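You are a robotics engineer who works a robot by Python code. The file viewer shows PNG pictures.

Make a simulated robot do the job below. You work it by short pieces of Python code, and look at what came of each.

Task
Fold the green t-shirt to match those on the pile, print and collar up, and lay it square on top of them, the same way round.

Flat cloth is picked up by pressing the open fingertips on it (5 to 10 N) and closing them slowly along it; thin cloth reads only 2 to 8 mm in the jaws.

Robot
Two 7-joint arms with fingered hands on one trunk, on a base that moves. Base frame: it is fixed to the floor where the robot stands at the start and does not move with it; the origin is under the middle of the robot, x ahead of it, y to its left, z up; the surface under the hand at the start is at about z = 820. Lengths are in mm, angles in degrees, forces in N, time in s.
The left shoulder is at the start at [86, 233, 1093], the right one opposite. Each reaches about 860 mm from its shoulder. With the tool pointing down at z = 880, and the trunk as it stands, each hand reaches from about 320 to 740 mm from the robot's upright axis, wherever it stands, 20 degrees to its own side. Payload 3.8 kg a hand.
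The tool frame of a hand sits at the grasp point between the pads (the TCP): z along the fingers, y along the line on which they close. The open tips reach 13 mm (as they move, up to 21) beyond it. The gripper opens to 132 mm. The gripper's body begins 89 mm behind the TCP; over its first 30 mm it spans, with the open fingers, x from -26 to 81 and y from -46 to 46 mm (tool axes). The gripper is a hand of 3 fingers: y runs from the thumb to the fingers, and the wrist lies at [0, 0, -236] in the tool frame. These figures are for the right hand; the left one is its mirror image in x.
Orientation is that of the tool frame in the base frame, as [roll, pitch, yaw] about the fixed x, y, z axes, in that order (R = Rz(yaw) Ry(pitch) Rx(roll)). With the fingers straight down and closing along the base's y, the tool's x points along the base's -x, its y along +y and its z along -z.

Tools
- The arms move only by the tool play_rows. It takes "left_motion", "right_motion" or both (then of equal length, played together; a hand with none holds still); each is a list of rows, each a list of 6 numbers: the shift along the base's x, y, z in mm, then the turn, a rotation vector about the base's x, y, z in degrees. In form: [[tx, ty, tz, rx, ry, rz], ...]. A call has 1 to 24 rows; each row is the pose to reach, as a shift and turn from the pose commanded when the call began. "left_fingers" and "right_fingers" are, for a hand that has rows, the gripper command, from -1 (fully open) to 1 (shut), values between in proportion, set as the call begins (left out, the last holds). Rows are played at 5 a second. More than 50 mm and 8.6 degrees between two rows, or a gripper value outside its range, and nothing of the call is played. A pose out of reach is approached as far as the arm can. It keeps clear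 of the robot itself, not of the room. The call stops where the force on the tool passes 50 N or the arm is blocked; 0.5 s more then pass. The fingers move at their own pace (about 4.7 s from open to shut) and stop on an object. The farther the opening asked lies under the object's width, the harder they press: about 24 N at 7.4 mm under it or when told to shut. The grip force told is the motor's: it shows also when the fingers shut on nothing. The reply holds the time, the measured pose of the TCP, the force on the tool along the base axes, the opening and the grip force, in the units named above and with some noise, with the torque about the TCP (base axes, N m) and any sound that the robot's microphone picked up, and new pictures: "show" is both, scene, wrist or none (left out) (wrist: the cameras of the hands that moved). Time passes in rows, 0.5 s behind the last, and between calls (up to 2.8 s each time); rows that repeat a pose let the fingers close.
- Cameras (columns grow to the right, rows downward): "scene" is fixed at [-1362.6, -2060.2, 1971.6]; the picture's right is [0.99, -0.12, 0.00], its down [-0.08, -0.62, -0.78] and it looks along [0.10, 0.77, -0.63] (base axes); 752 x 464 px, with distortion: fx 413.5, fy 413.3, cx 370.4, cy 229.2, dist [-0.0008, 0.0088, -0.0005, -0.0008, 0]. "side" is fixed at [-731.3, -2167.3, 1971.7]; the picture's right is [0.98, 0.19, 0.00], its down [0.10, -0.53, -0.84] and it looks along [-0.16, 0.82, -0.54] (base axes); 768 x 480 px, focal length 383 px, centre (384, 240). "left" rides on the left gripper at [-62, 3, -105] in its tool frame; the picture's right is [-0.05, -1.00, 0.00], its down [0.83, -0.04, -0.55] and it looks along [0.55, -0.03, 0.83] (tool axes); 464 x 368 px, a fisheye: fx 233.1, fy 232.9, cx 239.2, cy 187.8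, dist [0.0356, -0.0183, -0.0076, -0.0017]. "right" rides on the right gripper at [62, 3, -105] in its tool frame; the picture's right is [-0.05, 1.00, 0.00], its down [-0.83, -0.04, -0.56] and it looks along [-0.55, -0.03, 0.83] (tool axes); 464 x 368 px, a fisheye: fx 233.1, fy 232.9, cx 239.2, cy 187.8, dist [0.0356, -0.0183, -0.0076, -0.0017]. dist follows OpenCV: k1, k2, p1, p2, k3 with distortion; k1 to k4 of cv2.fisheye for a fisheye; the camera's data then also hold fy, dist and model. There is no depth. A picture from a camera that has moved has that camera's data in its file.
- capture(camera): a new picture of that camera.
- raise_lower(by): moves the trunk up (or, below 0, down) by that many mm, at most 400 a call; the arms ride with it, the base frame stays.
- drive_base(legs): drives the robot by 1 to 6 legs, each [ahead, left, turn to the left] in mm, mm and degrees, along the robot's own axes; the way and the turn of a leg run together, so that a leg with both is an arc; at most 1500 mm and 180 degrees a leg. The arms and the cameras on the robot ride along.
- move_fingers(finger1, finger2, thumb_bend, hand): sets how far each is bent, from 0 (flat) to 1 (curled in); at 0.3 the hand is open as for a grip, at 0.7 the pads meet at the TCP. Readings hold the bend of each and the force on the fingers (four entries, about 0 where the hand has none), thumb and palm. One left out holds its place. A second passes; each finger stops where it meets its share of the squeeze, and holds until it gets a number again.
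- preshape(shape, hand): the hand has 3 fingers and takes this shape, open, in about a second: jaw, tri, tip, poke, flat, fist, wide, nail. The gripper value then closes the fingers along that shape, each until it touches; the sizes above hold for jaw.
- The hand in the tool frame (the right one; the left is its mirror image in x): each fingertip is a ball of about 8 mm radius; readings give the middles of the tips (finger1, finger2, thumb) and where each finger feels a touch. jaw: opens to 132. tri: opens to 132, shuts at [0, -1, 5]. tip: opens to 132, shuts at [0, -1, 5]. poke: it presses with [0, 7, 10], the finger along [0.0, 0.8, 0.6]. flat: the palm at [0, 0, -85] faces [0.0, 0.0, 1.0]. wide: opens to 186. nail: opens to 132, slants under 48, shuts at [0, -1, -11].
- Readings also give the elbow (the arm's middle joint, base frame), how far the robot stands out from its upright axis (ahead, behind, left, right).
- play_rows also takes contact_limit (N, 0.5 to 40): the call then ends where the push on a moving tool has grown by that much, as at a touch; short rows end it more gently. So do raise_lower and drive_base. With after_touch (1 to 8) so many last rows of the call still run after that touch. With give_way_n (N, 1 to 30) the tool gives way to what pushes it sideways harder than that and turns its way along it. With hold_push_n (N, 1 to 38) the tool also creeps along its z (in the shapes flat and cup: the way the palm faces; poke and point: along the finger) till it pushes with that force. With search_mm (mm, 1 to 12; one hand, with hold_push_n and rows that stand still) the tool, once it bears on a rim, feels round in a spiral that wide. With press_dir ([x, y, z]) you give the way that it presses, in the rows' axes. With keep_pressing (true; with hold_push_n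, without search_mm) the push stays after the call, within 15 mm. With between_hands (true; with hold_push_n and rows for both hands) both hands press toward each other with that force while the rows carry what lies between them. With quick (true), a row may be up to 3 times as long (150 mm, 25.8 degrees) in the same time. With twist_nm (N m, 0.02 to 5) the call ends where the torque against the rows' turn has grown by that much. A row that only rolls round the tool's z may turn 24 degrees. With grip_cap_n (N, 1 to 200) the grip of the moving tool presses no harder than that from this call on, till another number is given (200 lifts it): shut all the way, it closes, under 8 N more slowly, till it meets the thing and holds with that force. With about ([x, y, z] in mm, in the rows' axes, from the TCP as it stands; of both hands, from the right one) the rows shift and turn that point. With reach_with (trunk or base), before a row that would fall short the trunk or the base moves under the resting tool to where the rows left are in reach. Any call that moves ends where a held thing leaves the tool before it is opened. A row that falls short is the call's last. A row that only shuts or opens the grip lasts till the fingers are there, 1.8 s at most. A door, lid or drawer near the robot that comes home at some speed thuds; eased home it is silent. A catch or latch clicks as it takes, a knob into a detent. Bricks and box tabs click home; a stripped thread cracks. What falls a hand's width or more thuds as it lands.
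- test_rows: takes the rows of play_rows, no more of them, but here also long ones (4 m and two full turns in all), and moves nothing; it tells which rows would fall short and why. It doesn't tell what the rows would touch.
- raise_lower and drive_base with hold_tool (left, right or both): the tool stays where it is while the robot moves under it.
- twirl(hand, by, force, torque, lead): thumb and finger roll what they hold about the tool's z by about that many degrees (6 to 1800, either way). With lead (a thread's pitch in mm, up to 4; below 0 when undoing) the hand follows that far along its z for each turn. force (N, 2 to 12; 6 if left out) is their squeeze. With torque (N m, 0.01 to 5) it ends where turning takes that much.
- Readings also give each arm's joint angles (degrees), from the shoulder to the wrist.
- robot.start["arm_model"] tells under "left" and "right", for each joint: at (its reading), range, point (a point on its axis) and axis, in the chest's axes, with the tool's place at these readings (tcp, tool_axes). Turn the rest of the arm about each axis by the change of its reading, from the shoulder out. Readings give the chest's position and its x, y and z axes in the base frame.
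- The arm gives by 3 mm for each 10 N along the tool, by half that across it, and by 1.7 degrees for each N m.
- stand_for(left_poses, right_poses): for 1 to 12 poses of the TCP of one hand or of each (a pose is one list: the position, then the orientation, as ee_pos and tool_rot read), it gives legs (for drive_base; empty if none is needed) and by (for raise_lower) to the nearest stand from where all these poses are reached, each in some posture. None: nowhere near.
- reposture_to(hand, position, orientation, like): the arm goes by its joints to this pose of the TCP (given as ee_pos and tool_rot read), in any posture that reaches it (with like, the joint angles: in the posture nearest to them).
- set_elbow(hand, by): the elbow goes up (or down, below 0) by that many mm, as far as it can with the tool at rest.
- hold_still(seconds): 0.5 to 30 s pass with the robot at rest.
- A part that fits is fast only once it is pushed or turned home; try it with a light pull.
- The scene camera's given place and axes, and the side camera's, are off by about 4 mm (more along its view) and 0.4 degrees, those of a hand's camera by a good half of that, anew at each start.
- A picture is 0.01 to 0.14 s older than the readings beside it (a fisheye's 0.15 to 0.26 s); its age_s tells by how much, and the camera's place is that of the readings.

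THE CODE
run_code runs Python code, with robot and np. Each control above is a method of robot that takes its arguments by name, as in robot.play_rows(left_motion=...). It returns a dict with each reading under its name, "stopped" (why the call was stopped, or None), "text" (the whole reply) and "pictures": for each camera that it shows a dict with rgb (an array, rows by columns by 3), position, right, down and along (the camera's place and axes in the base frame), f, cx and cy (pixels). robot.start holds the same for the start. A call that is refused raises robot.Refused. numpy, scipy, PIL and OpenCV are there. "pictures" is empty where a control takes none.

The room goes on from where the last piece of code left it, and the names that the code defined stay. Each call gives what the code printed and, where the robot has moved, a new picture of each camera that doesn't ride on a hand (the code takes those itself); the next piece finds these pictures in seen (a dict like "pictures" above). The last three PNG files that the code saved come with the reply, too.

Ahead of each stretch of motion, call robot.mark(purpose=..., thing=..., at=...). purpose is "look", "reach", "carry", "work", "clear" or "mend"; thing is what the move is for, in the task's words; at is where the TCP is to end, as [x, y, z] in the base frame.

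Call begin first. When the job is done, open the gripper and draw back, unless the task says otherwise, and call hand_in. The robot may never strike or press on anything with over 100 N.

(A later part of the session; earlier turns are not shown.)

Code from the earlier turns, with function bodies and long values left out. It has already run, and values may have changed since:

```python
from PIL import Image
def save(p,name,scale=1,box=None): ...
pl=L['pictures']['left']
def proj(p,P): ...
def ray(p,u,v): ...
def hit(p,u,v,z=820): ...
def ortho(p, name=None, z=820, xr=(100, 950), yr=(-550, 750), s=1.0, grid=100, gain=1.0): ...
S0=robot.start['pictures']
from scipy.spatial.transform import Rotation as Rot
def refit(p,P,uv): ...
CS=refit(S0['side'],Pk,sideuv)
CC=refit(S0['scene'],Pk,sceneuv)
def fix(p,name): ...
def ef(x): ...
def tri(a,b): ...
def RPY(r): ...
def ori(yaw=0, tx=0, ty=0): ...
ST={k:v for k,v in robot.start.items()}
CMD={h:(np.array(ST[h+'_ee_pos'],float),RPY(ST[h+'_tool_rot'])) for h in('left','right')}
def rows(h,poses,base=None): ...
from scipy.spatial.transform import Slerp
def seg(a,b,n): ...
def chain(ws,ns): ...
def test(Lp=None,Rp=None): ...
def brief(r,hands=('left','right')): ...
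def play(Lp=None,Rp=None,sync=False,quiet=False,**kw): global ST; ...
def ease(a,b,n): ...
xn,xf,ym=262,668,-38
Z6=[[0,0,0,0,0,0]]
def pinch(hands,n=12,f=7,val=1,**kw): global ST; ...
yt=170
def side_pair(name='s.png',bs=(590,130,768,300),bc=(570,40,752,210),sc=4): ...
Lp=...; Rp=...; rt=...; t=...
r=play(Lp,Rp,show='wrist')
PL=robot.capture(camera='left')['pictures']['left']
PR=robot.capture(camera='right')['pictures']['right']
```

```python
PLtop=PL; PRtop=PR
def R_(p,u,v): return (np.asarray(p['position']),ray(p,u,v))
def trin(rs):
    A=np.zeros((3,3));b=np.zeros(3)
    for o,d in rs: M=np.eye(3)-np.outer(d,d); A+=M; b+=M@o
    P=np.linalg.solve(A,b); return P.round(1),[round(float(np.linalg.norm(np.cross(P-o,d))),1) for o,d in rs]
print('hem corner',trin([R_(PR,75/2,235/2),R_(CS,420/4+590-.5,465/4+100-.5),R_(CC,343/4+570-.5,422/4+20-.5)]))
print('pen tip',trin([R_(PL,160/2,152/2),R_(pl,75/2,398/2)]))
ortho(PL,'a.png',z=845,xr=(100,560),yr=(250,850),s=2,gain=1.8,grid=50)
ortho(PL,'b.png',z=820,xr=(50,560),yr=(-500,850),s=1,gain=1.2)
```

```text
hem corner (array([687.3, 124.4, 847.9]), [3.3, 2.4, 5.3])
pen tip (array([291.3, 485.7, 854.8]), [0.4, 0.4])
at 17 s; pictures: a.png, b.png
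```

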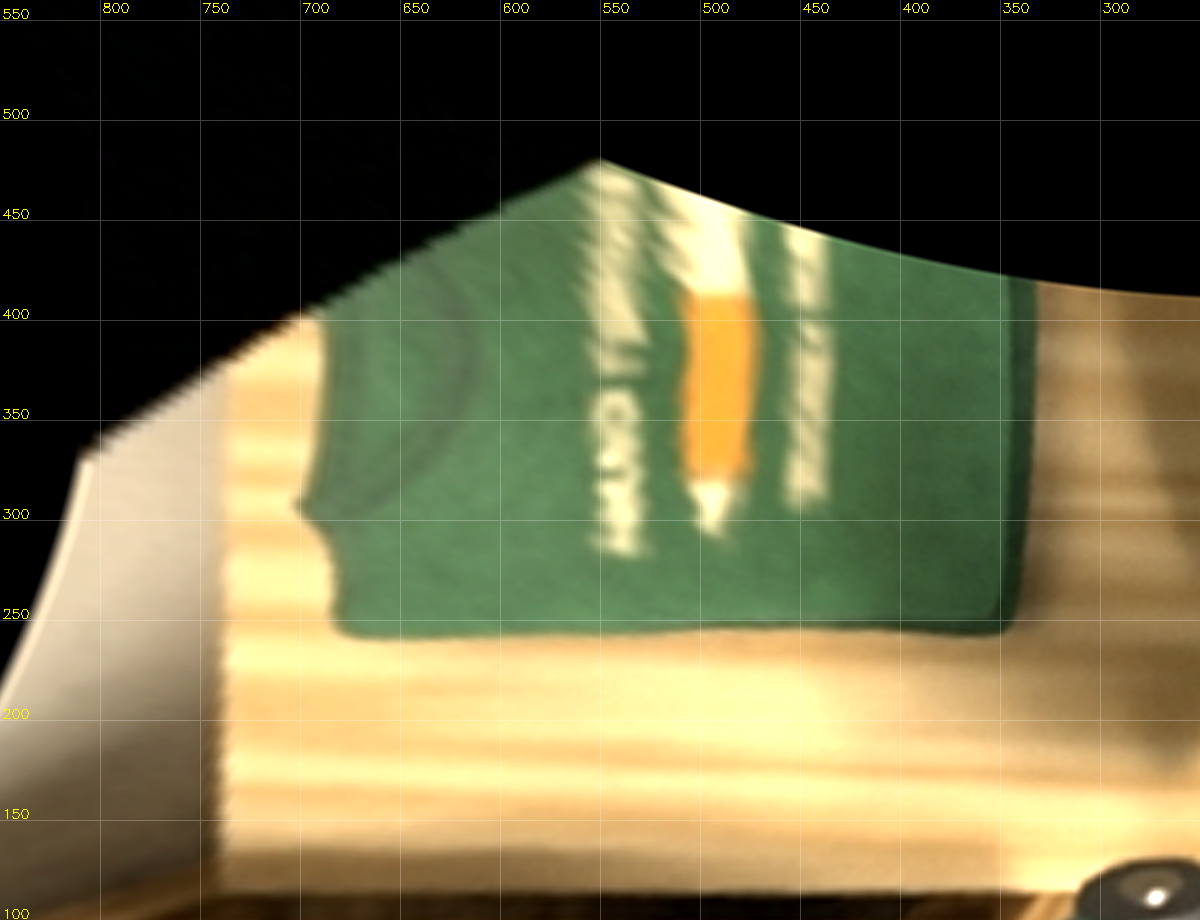

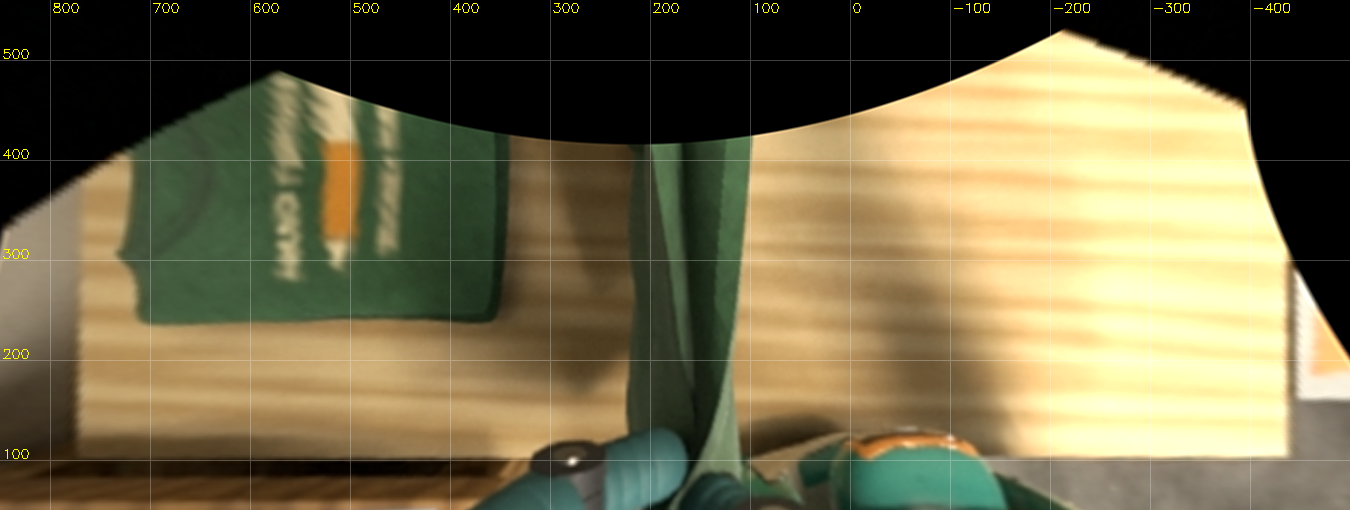

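```python
def path(ws,n,smooth=True):
    # ws: list of (pos,Rot); n rows evenly spaced along the way, eased at both ends
    P=np.array([w[0] for w in ws],float); s=np.r_[0,np.cumsum(np.linalg.norm(np.diff(P,axis=0),axis=1))]; s/=s[-1]
    sl=Slerp(s,Rot.concatenate([w[1] for w in ws])); ts=np.linspace(0,1,n+1)[1:]
    if smooth: ts=np.clip(0.5*ts+0.5*(3*ts**2-2*ts**3),0,1)
    return [(np.array([np.interp(t,s,P[:,k]) for k in range(3)]),sl(t)) for t in ts]
way=[(170,1172),(135,1140),(25,1075),(-190,875),(-232,842)]
Lw=[((xn-1,y,z),ori()) for y,z in way]
Rw=[((xf+1,y,z),ori(0,*t)) for (y,z),t in zip(way,[(10,55),(9,52),(6,44),(0,28),(0,25)])]
Lp=path(Lw,24); Rp=path(Rw,24)
t=test(Lp,Rp); assert 'every row' in t['text']
robot.mark(purpose='work',thing='green t-shirt',at=[xn,-232,842])
r=play(Lp,Rp,show='wrist')
PL=robot.capture(camera='left')['pictures']['left'];PR=robot.capture(camera='right')['pictures']['right']
save(PL,'l.png',2); save(PR,'r.png',2); a,b=side_pair();
```

```text
every row is in reach
t 24.1 stopped None
left pos [261.0, -232.2, 840.6] rot [179.9, 0.0, 179.9] F [0.0, 1.2, 2.8] w 0.0 g 24.0
   tips [[-11.7, 6.5, 5.7], [11.9, 6.9, 5.5], [-0.1, -6.7, 4.1]] ff [0.0, 0.1, 0.0, 0.1, 0.0, 0.0] j [133.4, -1.5, -84.9, 84.9, -78.5, 76.3, 22.4]
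right pos [668.8, -231.9, 839.7] rot [154.9, -0.2, -179.7] F [0.0, 1.0, 2.3] w 0.1 g 23.9
   tips [[12.1, 8.8, 6.1], [-12.2, 9.9, 6.0], [0.5, -7.6, 4.1]] ff [0.0, 0.0, 0.0, 0.0, 0.0, 0.0] j [103.7, 54.5, -75.1, 46.3, -62.3, 80.0, 101.2]
at 24 s; pictures: scene, side, l.png, r.png, s.png
```

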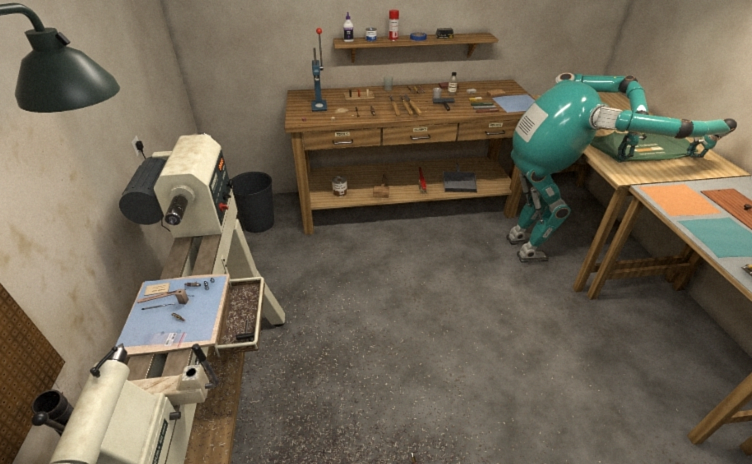

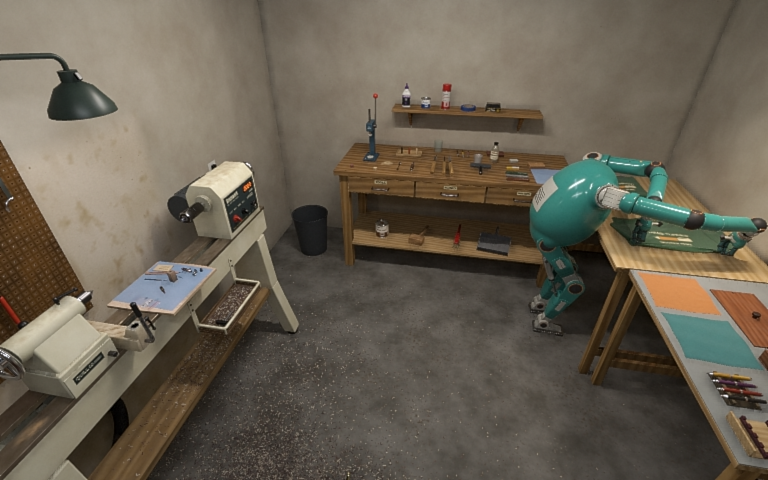

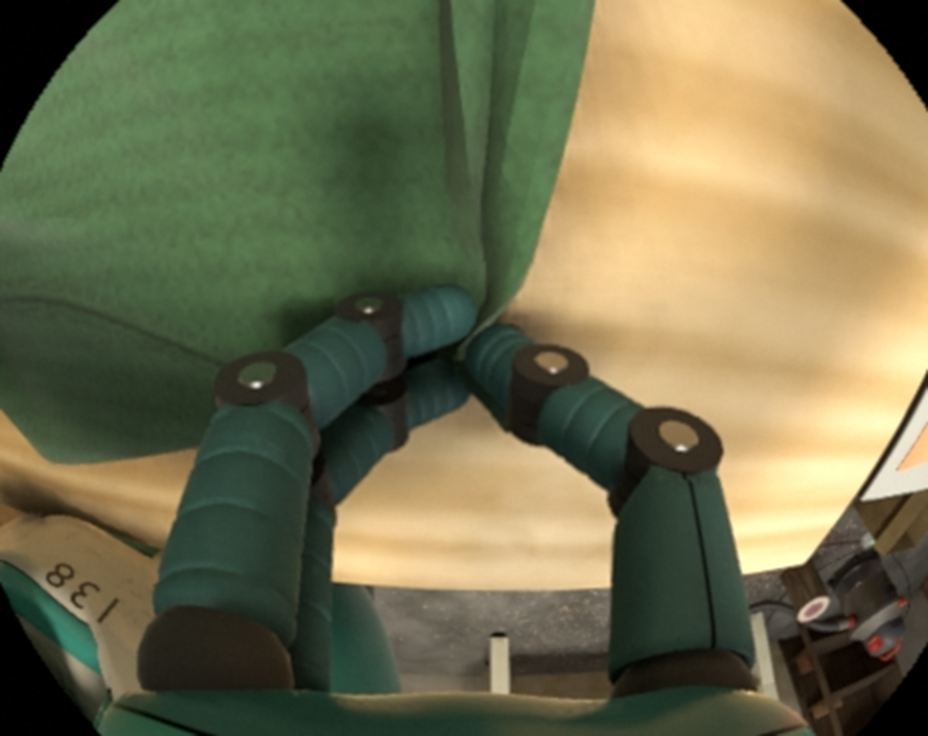

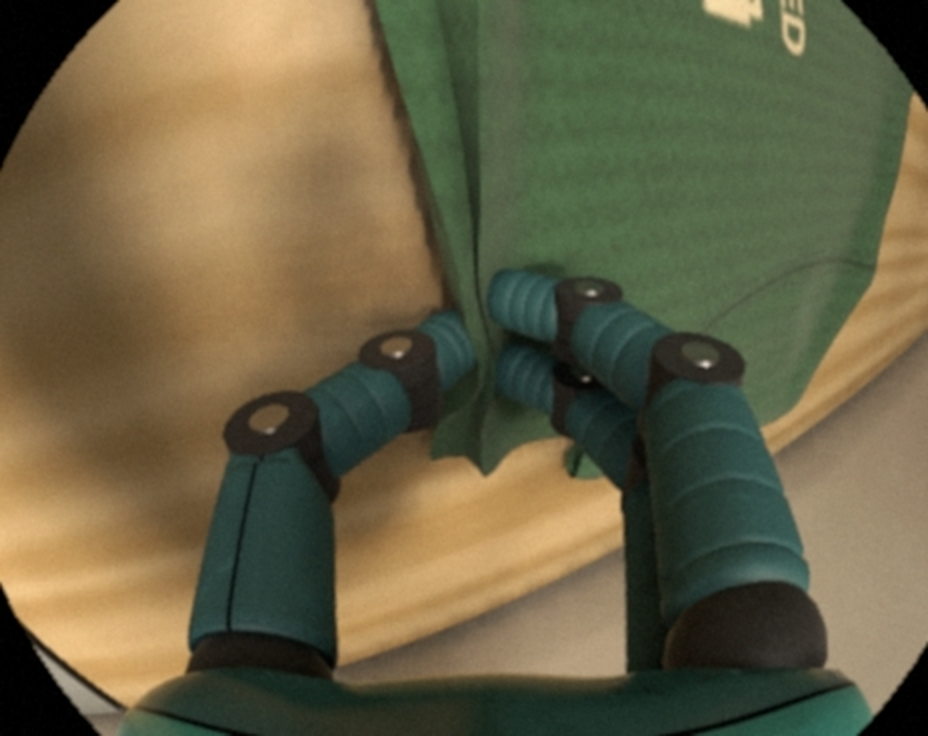

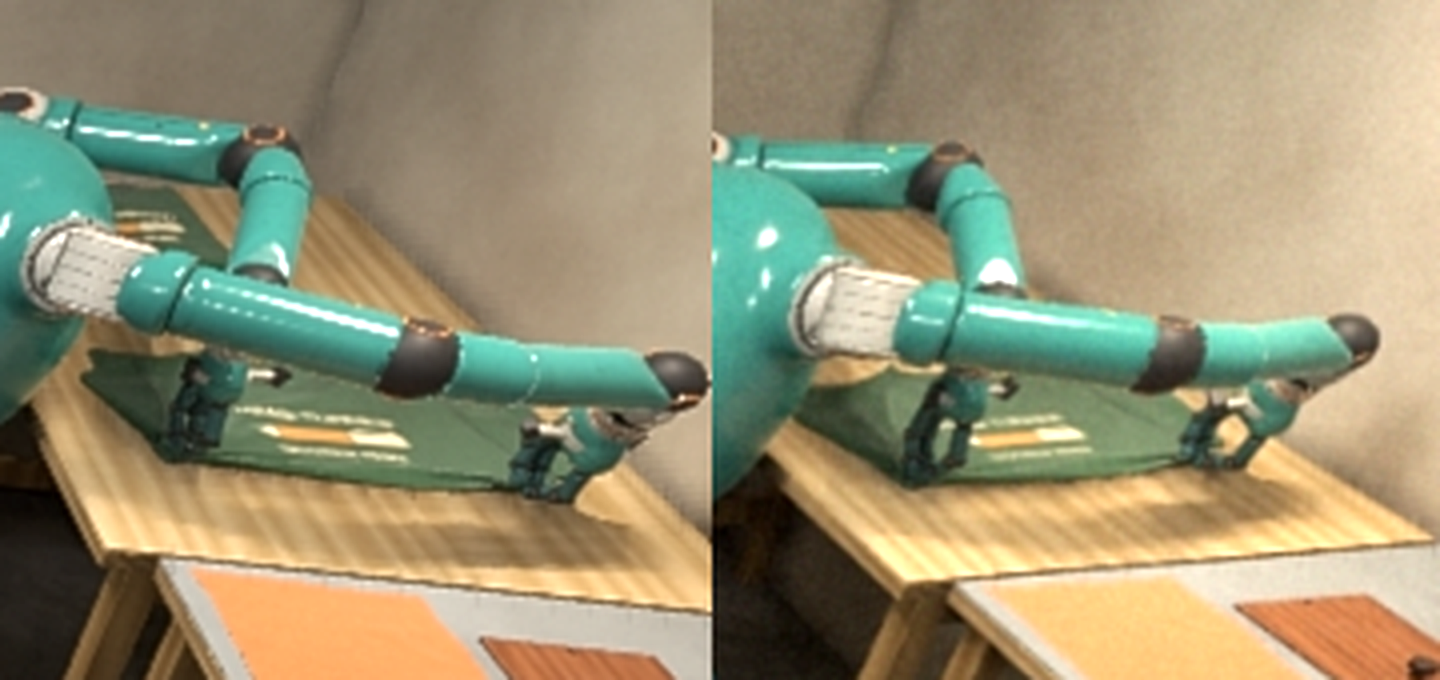

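```python
ortho(PL,'a.png',z=824,xr=(50,900),yr=(-350,250),s=1.3,gain=1.4,grid=50)
ortho(PR,'b.png',z=824,xr=(50,900),yr=(-350,250),s=1.3,gain=1.4,grid=50)
side_pair(bs=(600,200,700,260),bc=(580,120,680,180),sc=7);
```

```text
at 24 s; pictures: a.png, b.png, s.png
```

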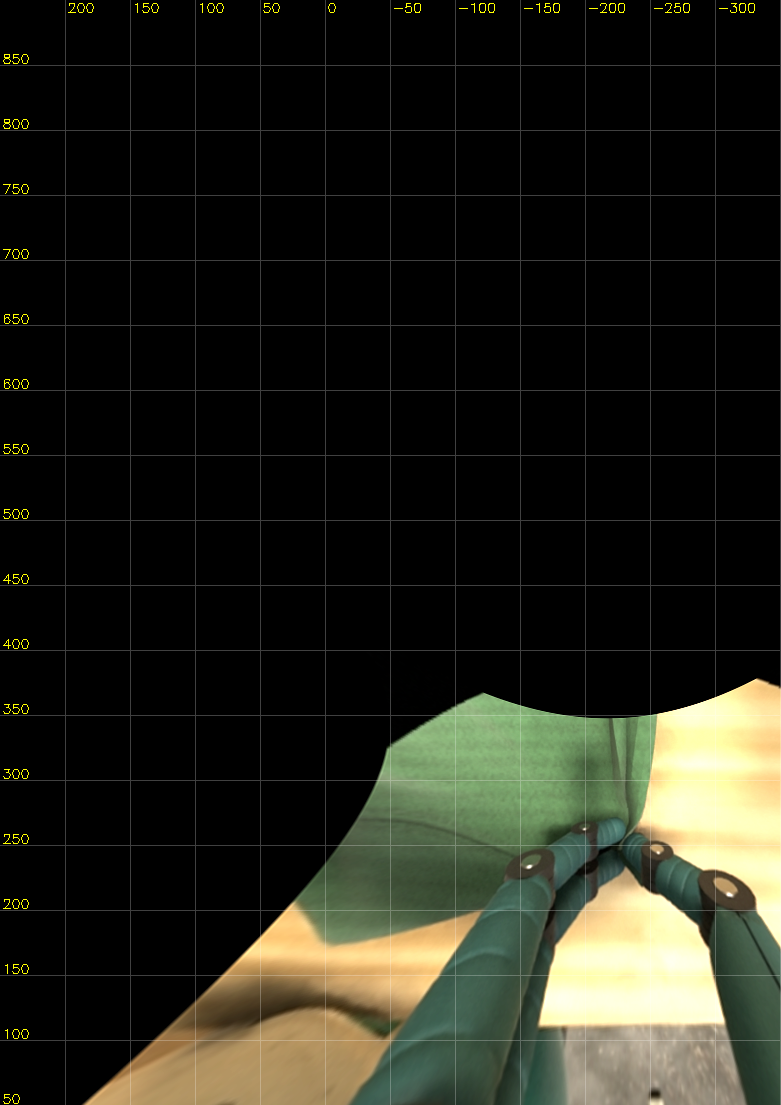

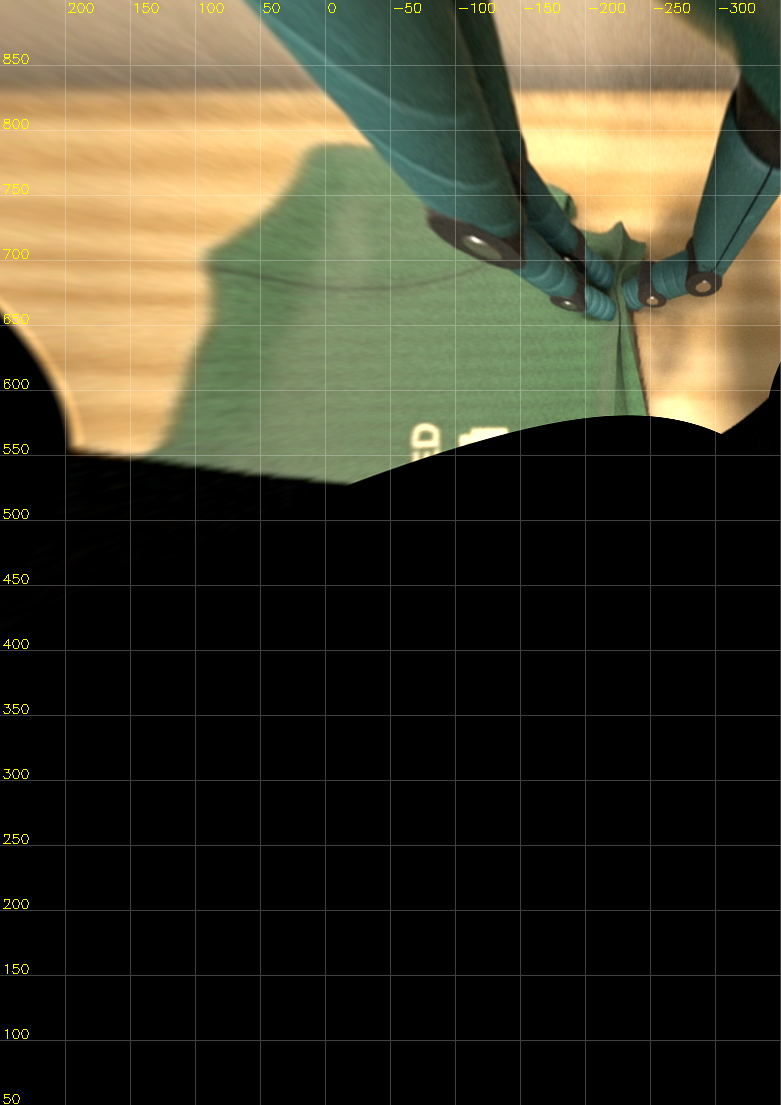

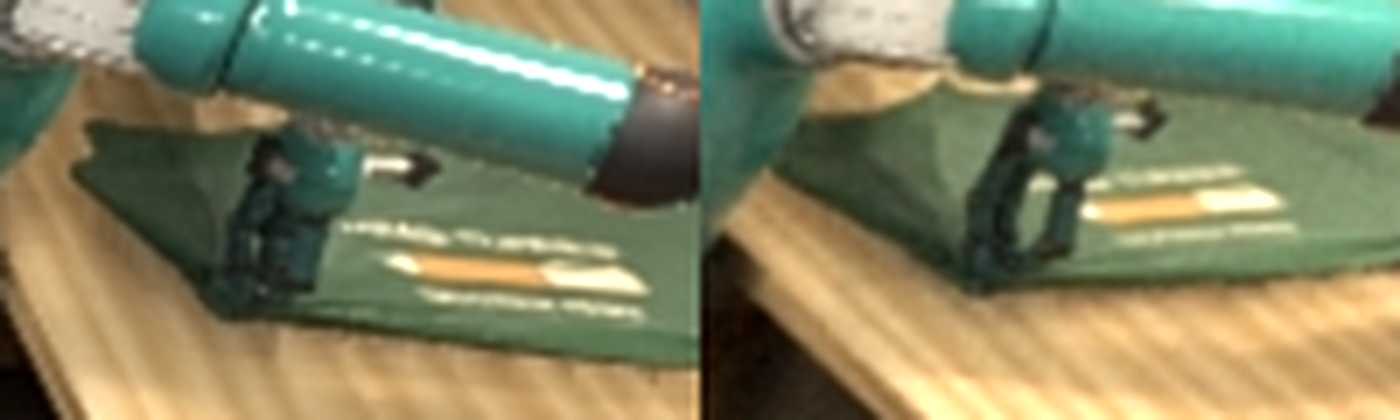

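```python
Lc,Rc=CMD['left'],CMD['right']
Lrel=[Lc,(Lc[0]+[0,0,1],Lc[1]),(Lc[0]+[0,0,3],Lc[1]),(Lc[0]+[0,0,10],Lc[1]),(Lc[0]+[0,0,28],Lc[1])]
Rrel=[Rc,(Rc[0]+[0,0,1],Rc[1]),(Rc[0]+[0,-1,3],Rc[1]),(Rc[0]+[0,-4,10],Rc[1]),(Rc[0]+[0,-10,28],Rc[1])]
Lg=((345,70,1010),ori(90)); Rg=((350,-205,1010),ori(90))
Lp=Lrel+path([Lrel[-1],((270,-190,930),ori(15)),Lg],17); Rp=Rrel+path([Rrel[-1],((645,-248,930),ori(12,0,20)),Rg],17)
t=test(Lp,Rp); assert 'every row' in t['text']
robot.mark(purpose='clear',thing='green t-shirt',at=[345,70,1010])
r=play(Lp,Rp,left_fingers=0.09,right_fingers=0.09,show='wrist')
PL=robot.capture(camera='left')['pictures']['left'];PR=robot.capture(camera='right')['pictures']['right']
ortho(PL,'a.png',z=824,xr=(50,900),yr=(-350,250),s=1.3,gain=1.4,grid=50)
ortho(PR,'b.png',z=824,xr=(50,900),yr=(-350,250),s=1.3,gain=1.4,grid=50)
side_pair();
```

```text
every row is in reach
t 30.2 stopped None
left pos [344.8, 70.1, 1007.8] rot [-180.0, -0.1, -90.1] F [-0.2, 0.1, 0.2] w 60.4 g 0.0
   tips [[-12.0, 38.5, 5.1], [12.0, 38.9, 3.8], [-0.5, -39.1, 4.0]] ff [0.0, 0.0, 0.0, 0.1, 0.0, 0.1] j [143.7, 61.8, -83.9, 124.8, -58.3, 83.4, 91.2]
right pos [350.7, -206.3, 1006.4] rot [-179.7, -0.5, -89.7] F [0.0, 0.0, 0.1] w 60.3 g 0.1
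   tips [[11.8, 38.8, 5.7], [-12.7, 37.9, 5.0], [-0.2, -39.0, 4.7]] ff [0.0, 0.1, 0.0, 0.0, 0.0, 0.0] j [122.0, 85.9, -63.1, 132.3, -61.1, 97.4, 77.4]
at 30 s; pictures: scene, side, a.png, b.png, s.png
```

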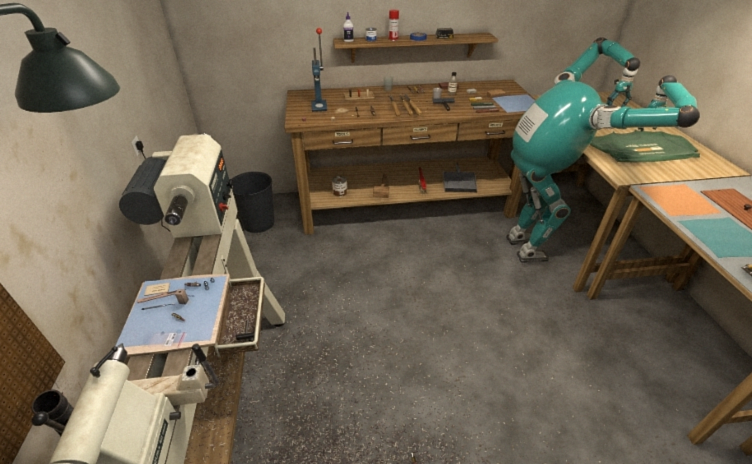

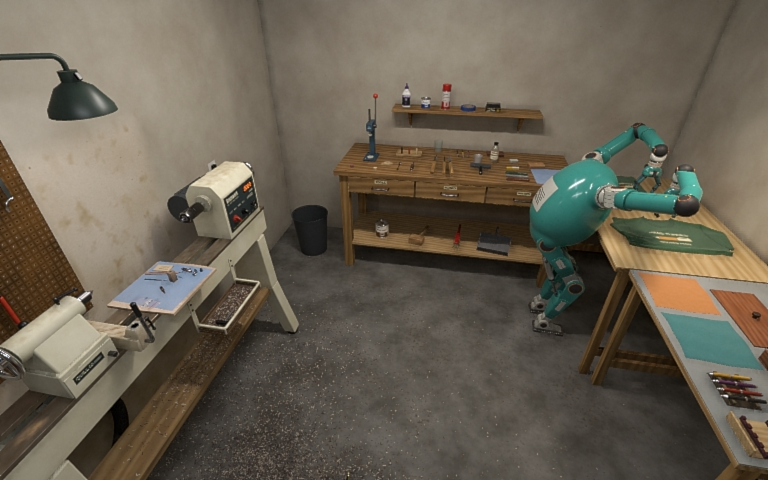

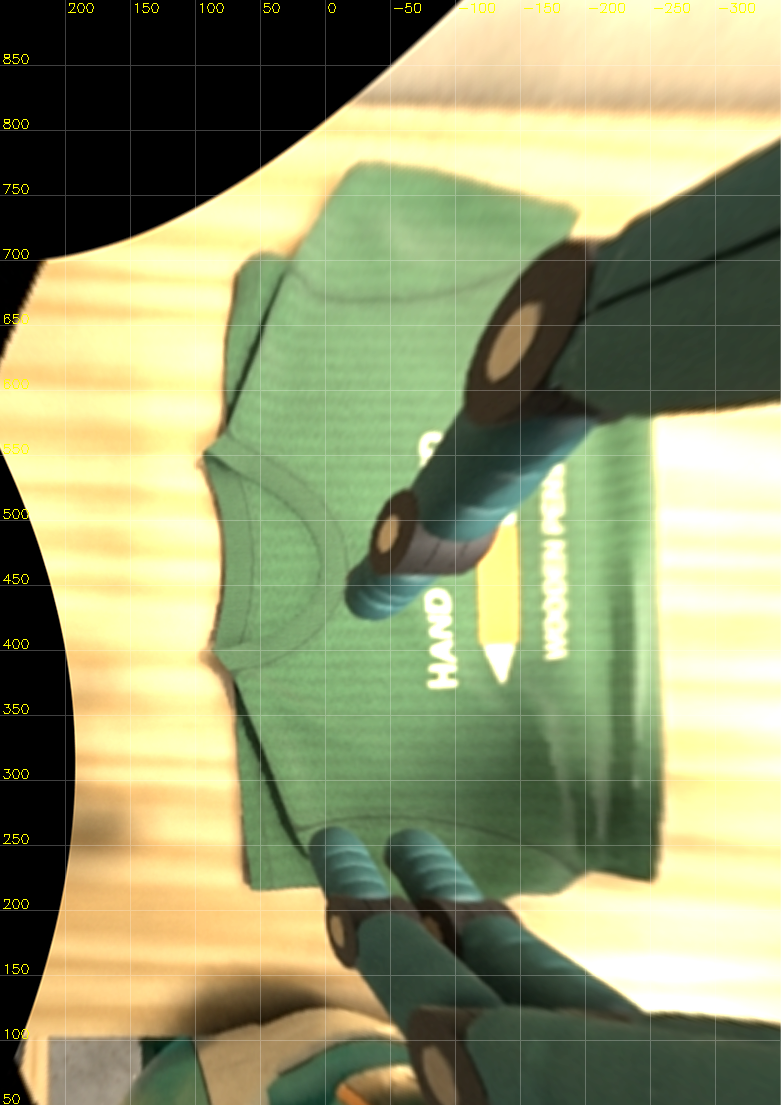

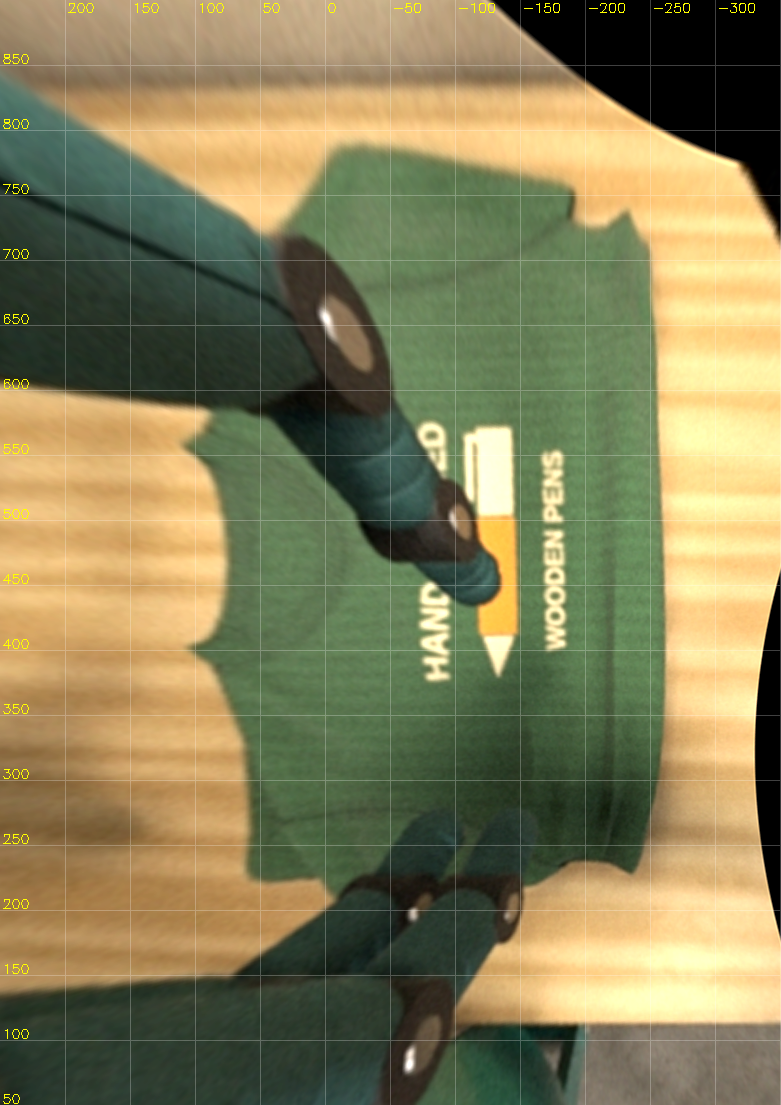

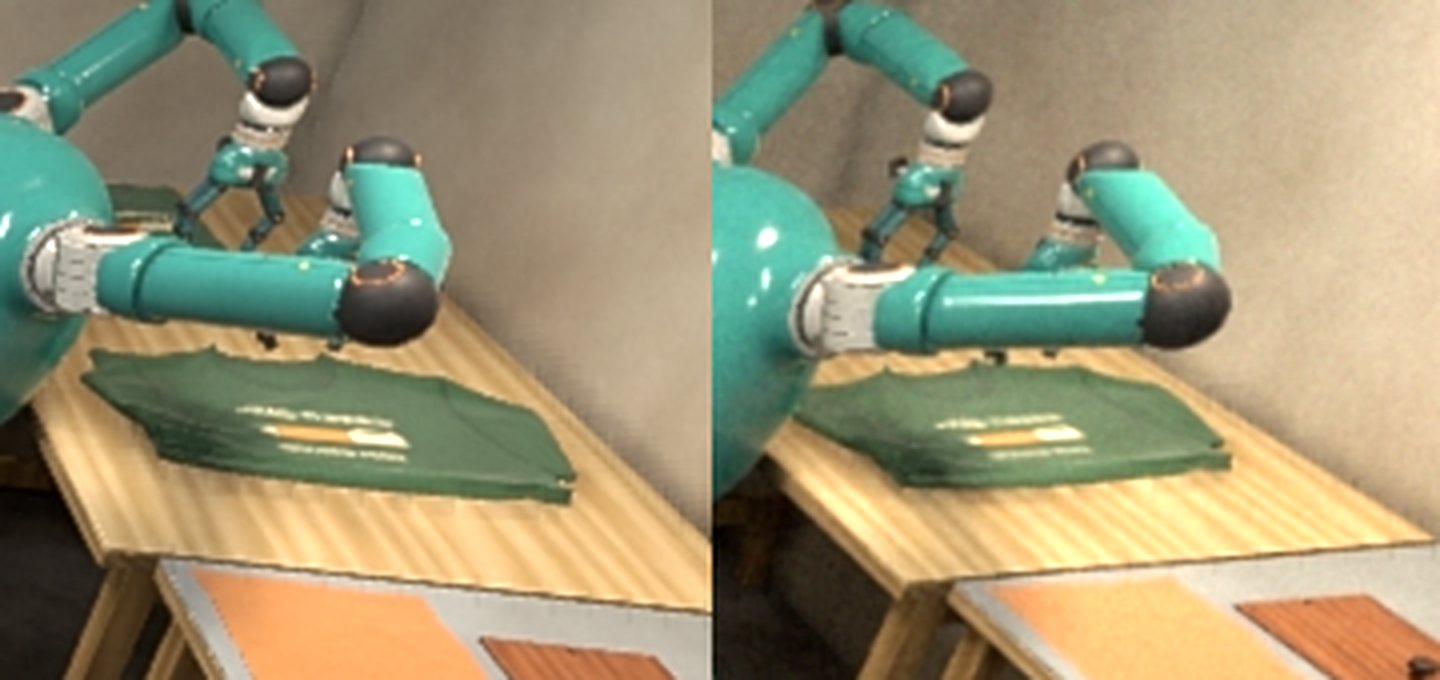

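```python
PLh,PRh=PL,PR
# workbench corners
def t2(s,c): return trin([R_(CS,*s),R_(CC,*c)])
print('bench front-left top',t2((335,169),(285,126)),'foot left',t2((348,264),(308,232)),'foot right',t2((541,286),(510,214)))
xa,yA,yB=332,25,-224
for tilt in (60,75,90):
  for xt in (330,380):
    print('lift',tilt,xt)
    Lw=[((xa,yA,836),ori(90)),((xa+60,yA+20,1050),ori(90,tilt*.4)),((xt,124,1400),ori(90,tilt))]
    Rw=[((xa,yB,836),ori(90)),((xa+60,yB+20,1050),ori(90,tilt*.4)),((xt,-125,1400),ori(90,tilt))]
    test([Lw[0]]+chain(Lw,[6,10]),[Rw[0]]+chain(Rw,[6,10]))
```

```text
bench front-left top (array([-1598.4,   338.6,   884.4]), [4.5, 4.5]) foot left (array([-1540.6,   311.1,    56.8]), [2.9, 2.9]) foot right (array([ 13.9, 341.8,  41.2]), [9.4, 9.4])
lift 60 330
left hand would fall short: row 16, 17 (row 16: joint 1, 6 at its end (1 is at the shoulder); short by 33.0 mm and 3.0 degrees; the last pose is in reach with the trunk moved by 50.0 mm; with reach_with the robot looks for a place from which the rows are in reach)
right hand would fall short: row 16, 17 (row 16: joint 1, 6 at its end (1 is at the shoulder); short by 30.0 mm and 3.0 degrees; the last pose is in reach with the trunk moved by 50.0 mm; with reach_with the robot looks for a place from which the rows are in reach)
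lift 60 380
every row is in reach
lift 75 330
left hand would fall short: row 16, 17 (row 16: joint 1, 6 at its end (1 is at the shoulder); short by 13.0 mm and 2.0 degrees; another posture of the arm reaches the last pose; with reach_with the robot looks for a place from which the rows are in reach)
right hand would fall short: row 2, 3, 4, 5, 6, 7, 8, 9, 10, 11, 12, 13, 14, 15, 16, 17 (row 2: joint 4, 6 at its end (1 is at the shoulder); short by 12.0 mm and 2.0 degrees; another posture of the arm reaches the last pose; with reach_with the robot looks for a place from which the rows are in reach)
lift 75 380
right hand would fall short: row 2, 3, 4, 5, 6, 7, 8, 9, 10, 11, 12, 13, 14, 15, 16, 17 (row 2: joint 4, 6 at its end (1 is at the shoulder); short by 12.0 mm and 2.0 degrees; another posture of the arm reaches the last pose; with reach_with the robot looks for a place from which the rows are in reach)
lift 90 330
left hand would fall short: row 17 (row 17: joint 1, 6 at its end (1 is at the shoulder); short by 25.0 mm and 4.0 degrees; another posture of the arm reaches the last pose; with reach_with the robot looks for a place from which the rows are in reach)
right hand would fall short: row 2, 3, 4, 5, 6, 7, 8, 9, 10, 11, 12, 13, 14, 15, 16, 17 (row 2: joint 4, 6 at its end (1 is at the shoulder); short by 18.0 mm and 3.0 degrees; another posture of the arm reaches the last pose; with reach_with the robot looks for a place from which the rows are in reach)
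lift 90 380
right hand would fall short: row 2, 3, 4, 5, 6, 7, 8, 9, 10, 11, 12, 13, 14, 15, 16, 17 (row 2: joint 4, 6 at its end (1 is at the shoulder); short by 18.0 mm and 3.0 degrees; another posture of the arm reaches the last pose; with reach_with the robot looks for a place from which the rows are in reach)
at 30 s; pictures: scene, side
```

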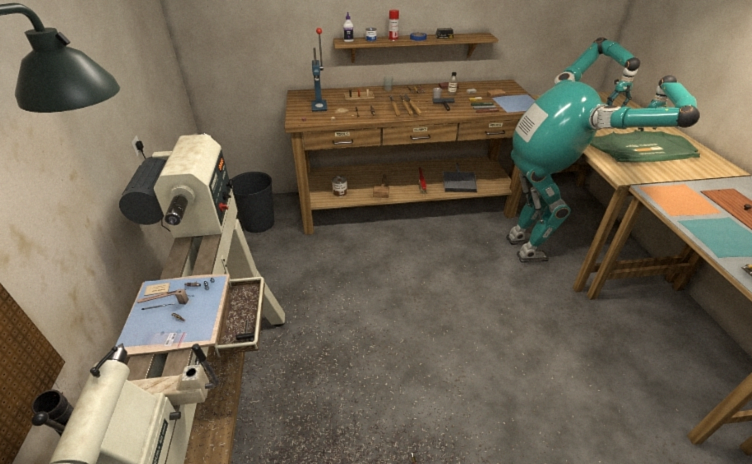

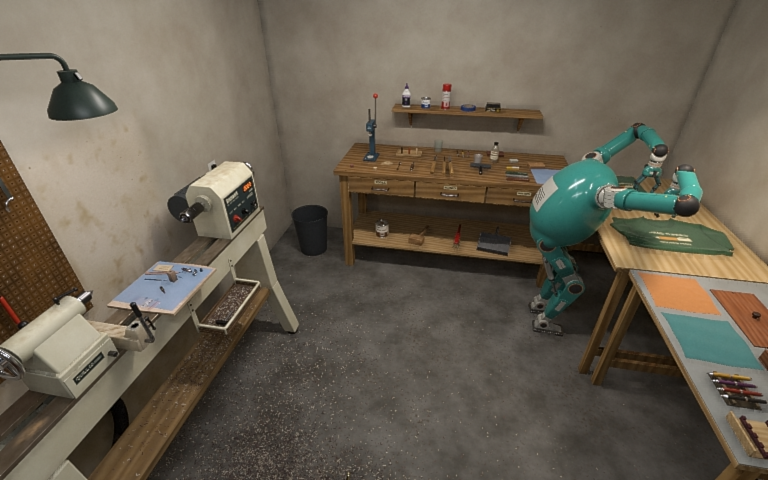

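```python
save(PLtop,'a.png',4,(0,130,230,368)); save(pl,'b.png',4,(0,200,230,368))
A=ortho(PLtop,None,z=885,xr=(-400,250),yr=(150,800),gain=1.5,grid=50);B=ortho(pl,None,z=885,xr=(-400,250),yr=(150,800),gain=1.5,grid=50)
C_=ortho(fix(S0['scene'],'scene'),None,z=885,xr=(-400,250),yr=(150,800),gain=1.5,grid=50)
Image.fromarray(np.hstack([A,B,C_])).save('c.png')
```

```text
at 30 s; pictures: a.png, b.png, c.png
```

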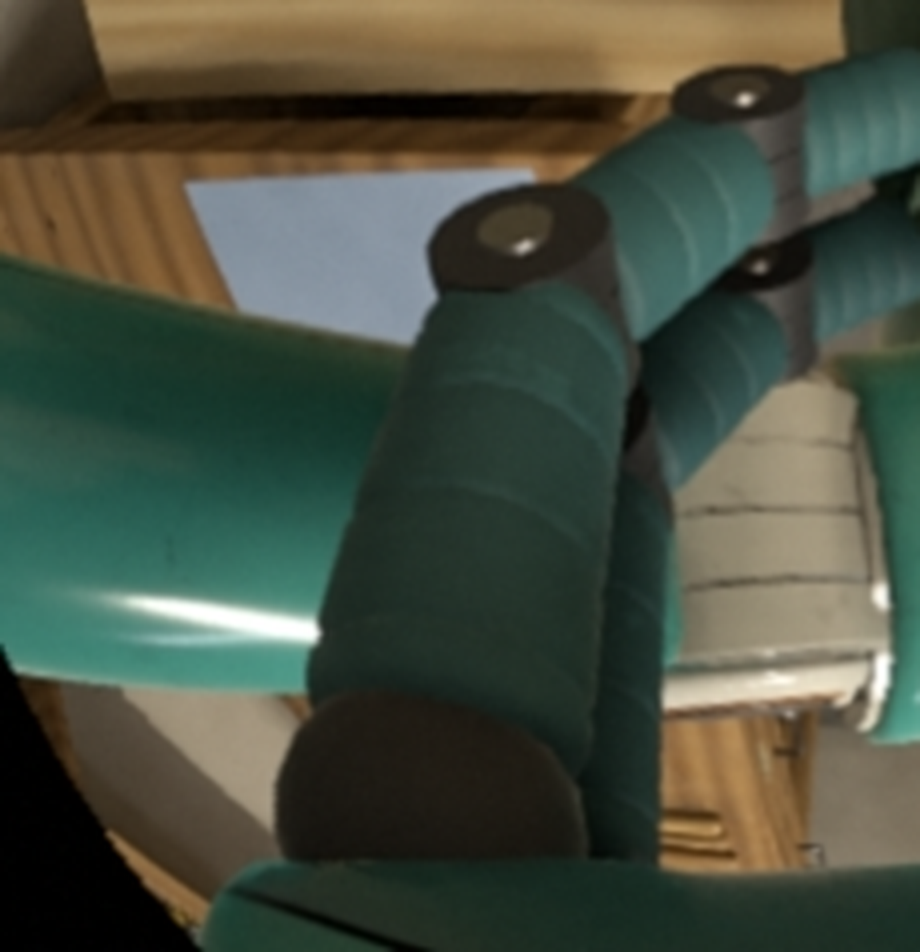

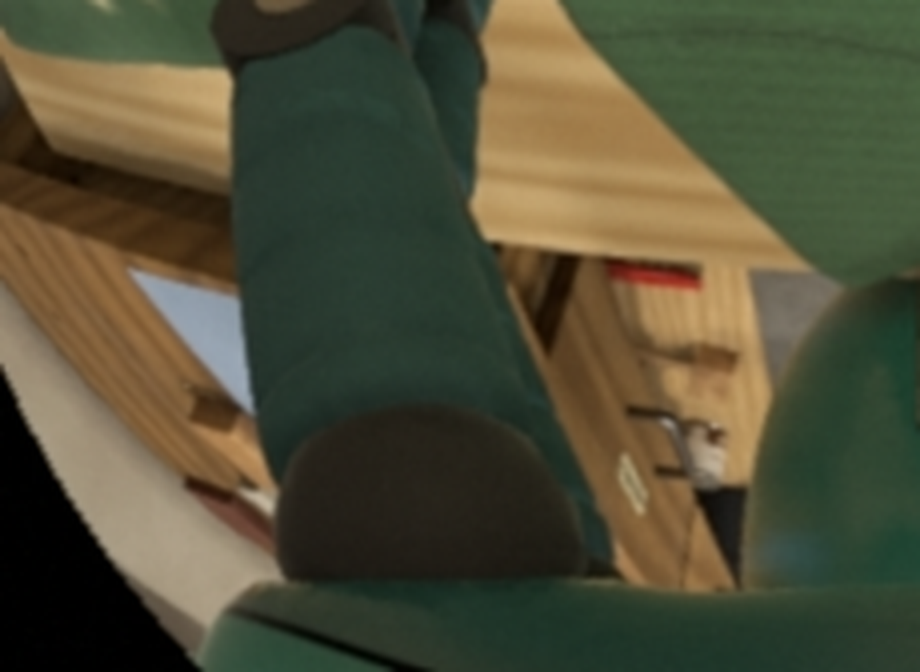

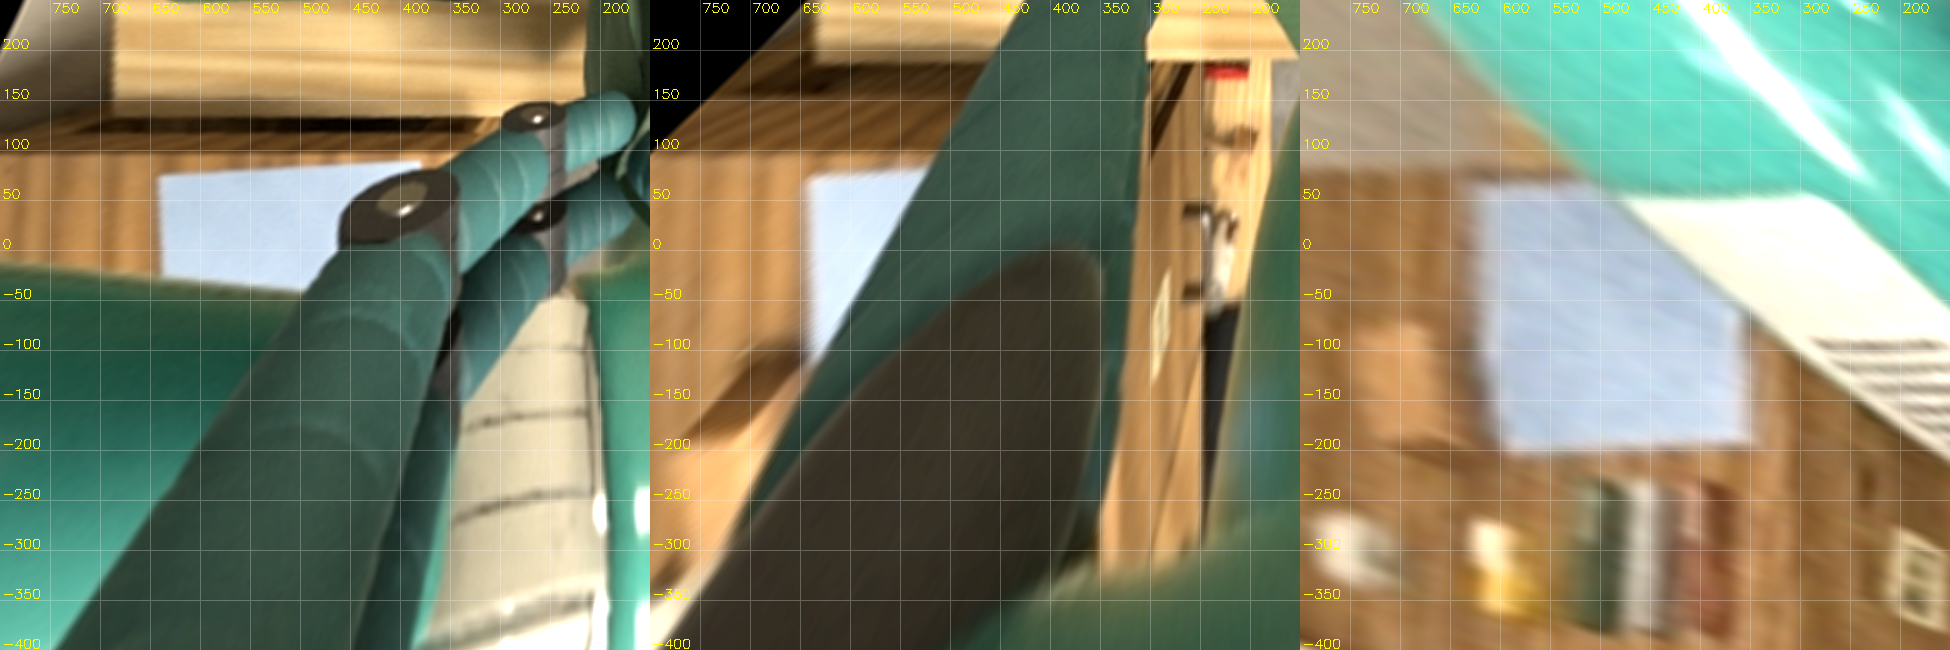

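```python
def tobase(P,xb,yb,psi,dz=0):
    Rz=Rot.from_euler('z',-psi,degrees=True)
    return [(Rz.apply(np.array(p,float)-[xb,yb,dz]),Rz*R) for p,R in P]
def lay_way(y,ty=0,top=70):
    W=[(300,1385,top,1),(430,1218,60,1),(530,1118,55,1),(495,1070,50,.8),(380,945,38,.3),(300,875,32,0),(268,868,30,0)]
    return [((x,y,z),ori(90,t,ty*k)) for x,z,t,k in W]
for (xb,yb,psi,dz) in [(-25,85,20,0),(-25,85,30,0),(-35,90,40,0),(-25,85,30,80),(-35,90,40,80),(-80,85,30,0)]:
  for ty in (0,20):
    print('==',xb,yb,psi,dz,ty)
    Lw=tobase(lay_way(617,ty),xb,yb,psi,dz); Rw=tobase(lay_way(368,ty),xb,yb,psi,dz)
    L0=((450,124,1380),ori(90,60)); R0=((450,-125,1380),ori(90,60))
    n=[3,2,1,3,2,1]
    test([L0]+seg(L0,Lw[0],3)+chain(Lw,n),[R0]+seg(R0,Rw[0],3)+chain(Rw,n))
```

```text
== -25 85 20 0 0
right hand would fall short: row 3, 4, 5 (row 3: joint 1, 6 at its end (1 is at the shoulder); short by 60.0 mm and 5.0 degrees; the last pose is in reach with the trunk moved by 100.0 mm; with reach_with the robot looks for a place from which the rows are in reach)
== -25 85 20 0 20
every row is in reach
== -25 85 30 0 0
right hand would fall short: row 3, 4, 5, 6 (row 3: joint 1, 6 at its end (1 is at the shoulder); short by 58.0 mm and 10.0 degrees; the last pose is in reach with the trunk moved by 100.0 mm; with reach_with the robot looks for a place from which the rows are in reach)
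== -25 85 30 0 20
right hand would fall short: row 4 (row 4: joint 1, 6 at its end (1 is at the shoulder); short by 59.0 mm and 8.0 degrees; the last pose is in reach with the trunk moved by 100.0 mm; with reach_with the robot looks for a place from which the rows are in reach)
== -35 90 40 0 0
right hand would fall short: row 3, 4, 5, 6 (row 3: joint 1, 6 at its end (1 is at the shoulder); short by 40.0 mm and 14.0 degrees; the last pose is in reach with the trunk moved by 100.0 mm; with reach_with the robot looks for a place from which the rows are in reach)
== -35 90 40 0 20
right hand would fall short: row 3, 4, 5 (row 3: joint 1, 6 at its end (1 is at the shoulder); short by 13.0 mm and 4.0 degrees; the last pose is in reach with the trunk moved by 100.0 mm; with reach_with the robot looks for a place from which the rows are in reach)
== -25 85 30 80 0
right hand would fall short: row 3, 4, 5 (row 3: joint 1, 6 at its end (1 is at the shoulder); short by 37.0 mm and 6.0 degrees; the last pose is in reach with the trunk moved by 50.0 mm; with reach_with the robot looks for a place from which the rows are in reach)
== -25 85 30 80 20
right hand would fall short: row 4 (row 4: joint 1, 6 at its end (1 is at the shoulder); short by 12.0 mm and 2.0 degrees; the last pose is in reach with the trunk moved by 50.0 mm; with reach_with the robot looks for a place from which the rows are in reach)
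== -35 90 40 80 0
right hand would fall short: row 3, 4, 5 (row 3: joint 1, 6 at its end (1 is at the shoulder); short by 36.0 mm and 11.0 degrees; the last pose is in reach with the trunk moved by 50.0 mm; with reach_with the robot looks for a place from which the rows are in reach)
== -35 90 40 80 20
right hand would fall short: row 4, 5 (row 4: joint 1, 6 at its end (1 is at the shoulder); short by 42.0 mm and 11.0 degrees; the last pose is in reach with the trunk moved by 50.0 mm; with reach_with the robot looks for a place from which the rows are in reach)
== -80 85 30 0 0
right hand would fall short: row 3, 4, 5 (row 3: joint 1, 6 at its end (1 is at the shoulder); short by 24.0 mm and 4.0 degrees; the last pose is in reach with the trunk moved by 100.0 mm; with reach_with the robot looks for a place from which the rows are in reach)
== -80 85 30 0 20
every row is in reach
at 30 s; pictures: scene, side
```

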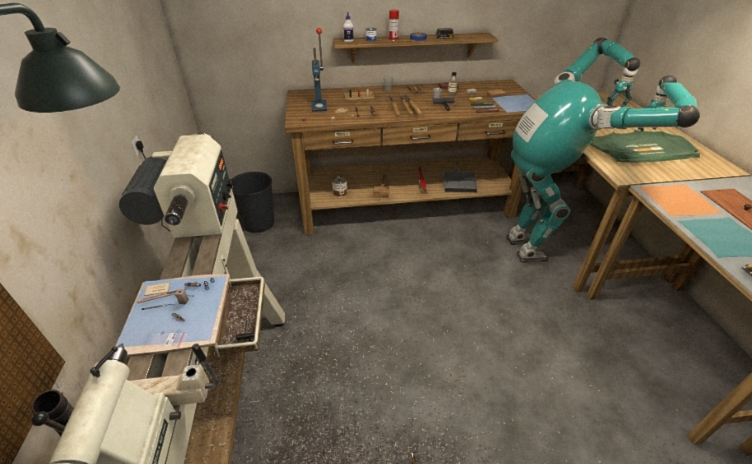

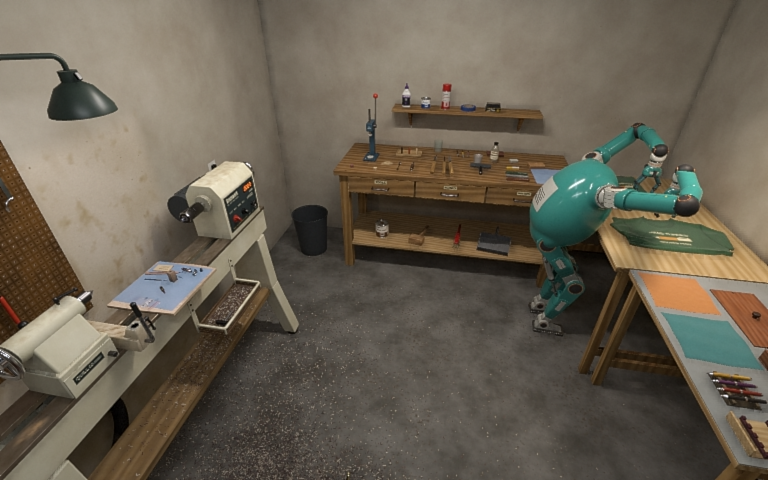

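```python
robot.mark(purpose='reach',thing='green t-shirt',at=[xa,yA,838])
Lp=ease(CMD['left'],((xa,yA,850),ori(90)),8); Rp=ease(CMD['right'],((xa,yB,850),ori(90)),8)
t=test(Lp,Rp); assert 'every row' in t['text']
r=play(Lp,Rp,show='wrist')
PL=robot.capture(camera='left')['pictures']['left'];PR=robot.capture(camera='right')['pictures']['right']
save(PL,'l.png',2); save(PR,'r.png',2)
A=ortho(PL,None,z=826,xr=(180,560),yr=(-150,130),s=2,gain=1.3,grid=50);B=ortho(PR,None,z=830,xr=(180,560),yr=(-320,-40),s=2,gain=1.3,grid=50)
Image.fromarray(np.hstack([A,B])).save('c.png')
```

```text
every row is in reach
t 32.3 stopped None
left pos [332.7, 25.0, 847.5] rot [-179.9, 0.2, -90.1] F [-0.3, 0.1, 0.0] w 60.4 g 0.0
   tips [[-12.0, 38.5, 5.1], [12.0, 38.9, 3.8], [-0.5, -39.1, 4.0]] ff [0.1, 0.0, 0.0, 0.0, 0.0, 0.1] j [131.5, 45.3, -96.6, 128.4, -82.5, 67.5, 107.2]
right pos [332.5, -225.2, 846.6] rot [-179.9, -0.2, -89.9] F [0.3, 0.3, 0.3] w 60.3 g 0.0
   tips [[11.8, 38.8, 5.7], [-12.7, 37.9, 5.0], [-0.2, -39.0, 4.7]] ff [0.0, 0.1, 0.0, 0.0, 0.0, 0.0] j [82.4, 84.2, -51.9, 143.9, -88.8, 89.1, 80.3]
at 32 s; pictures: scene, side, l.png, r.png, c.png
```

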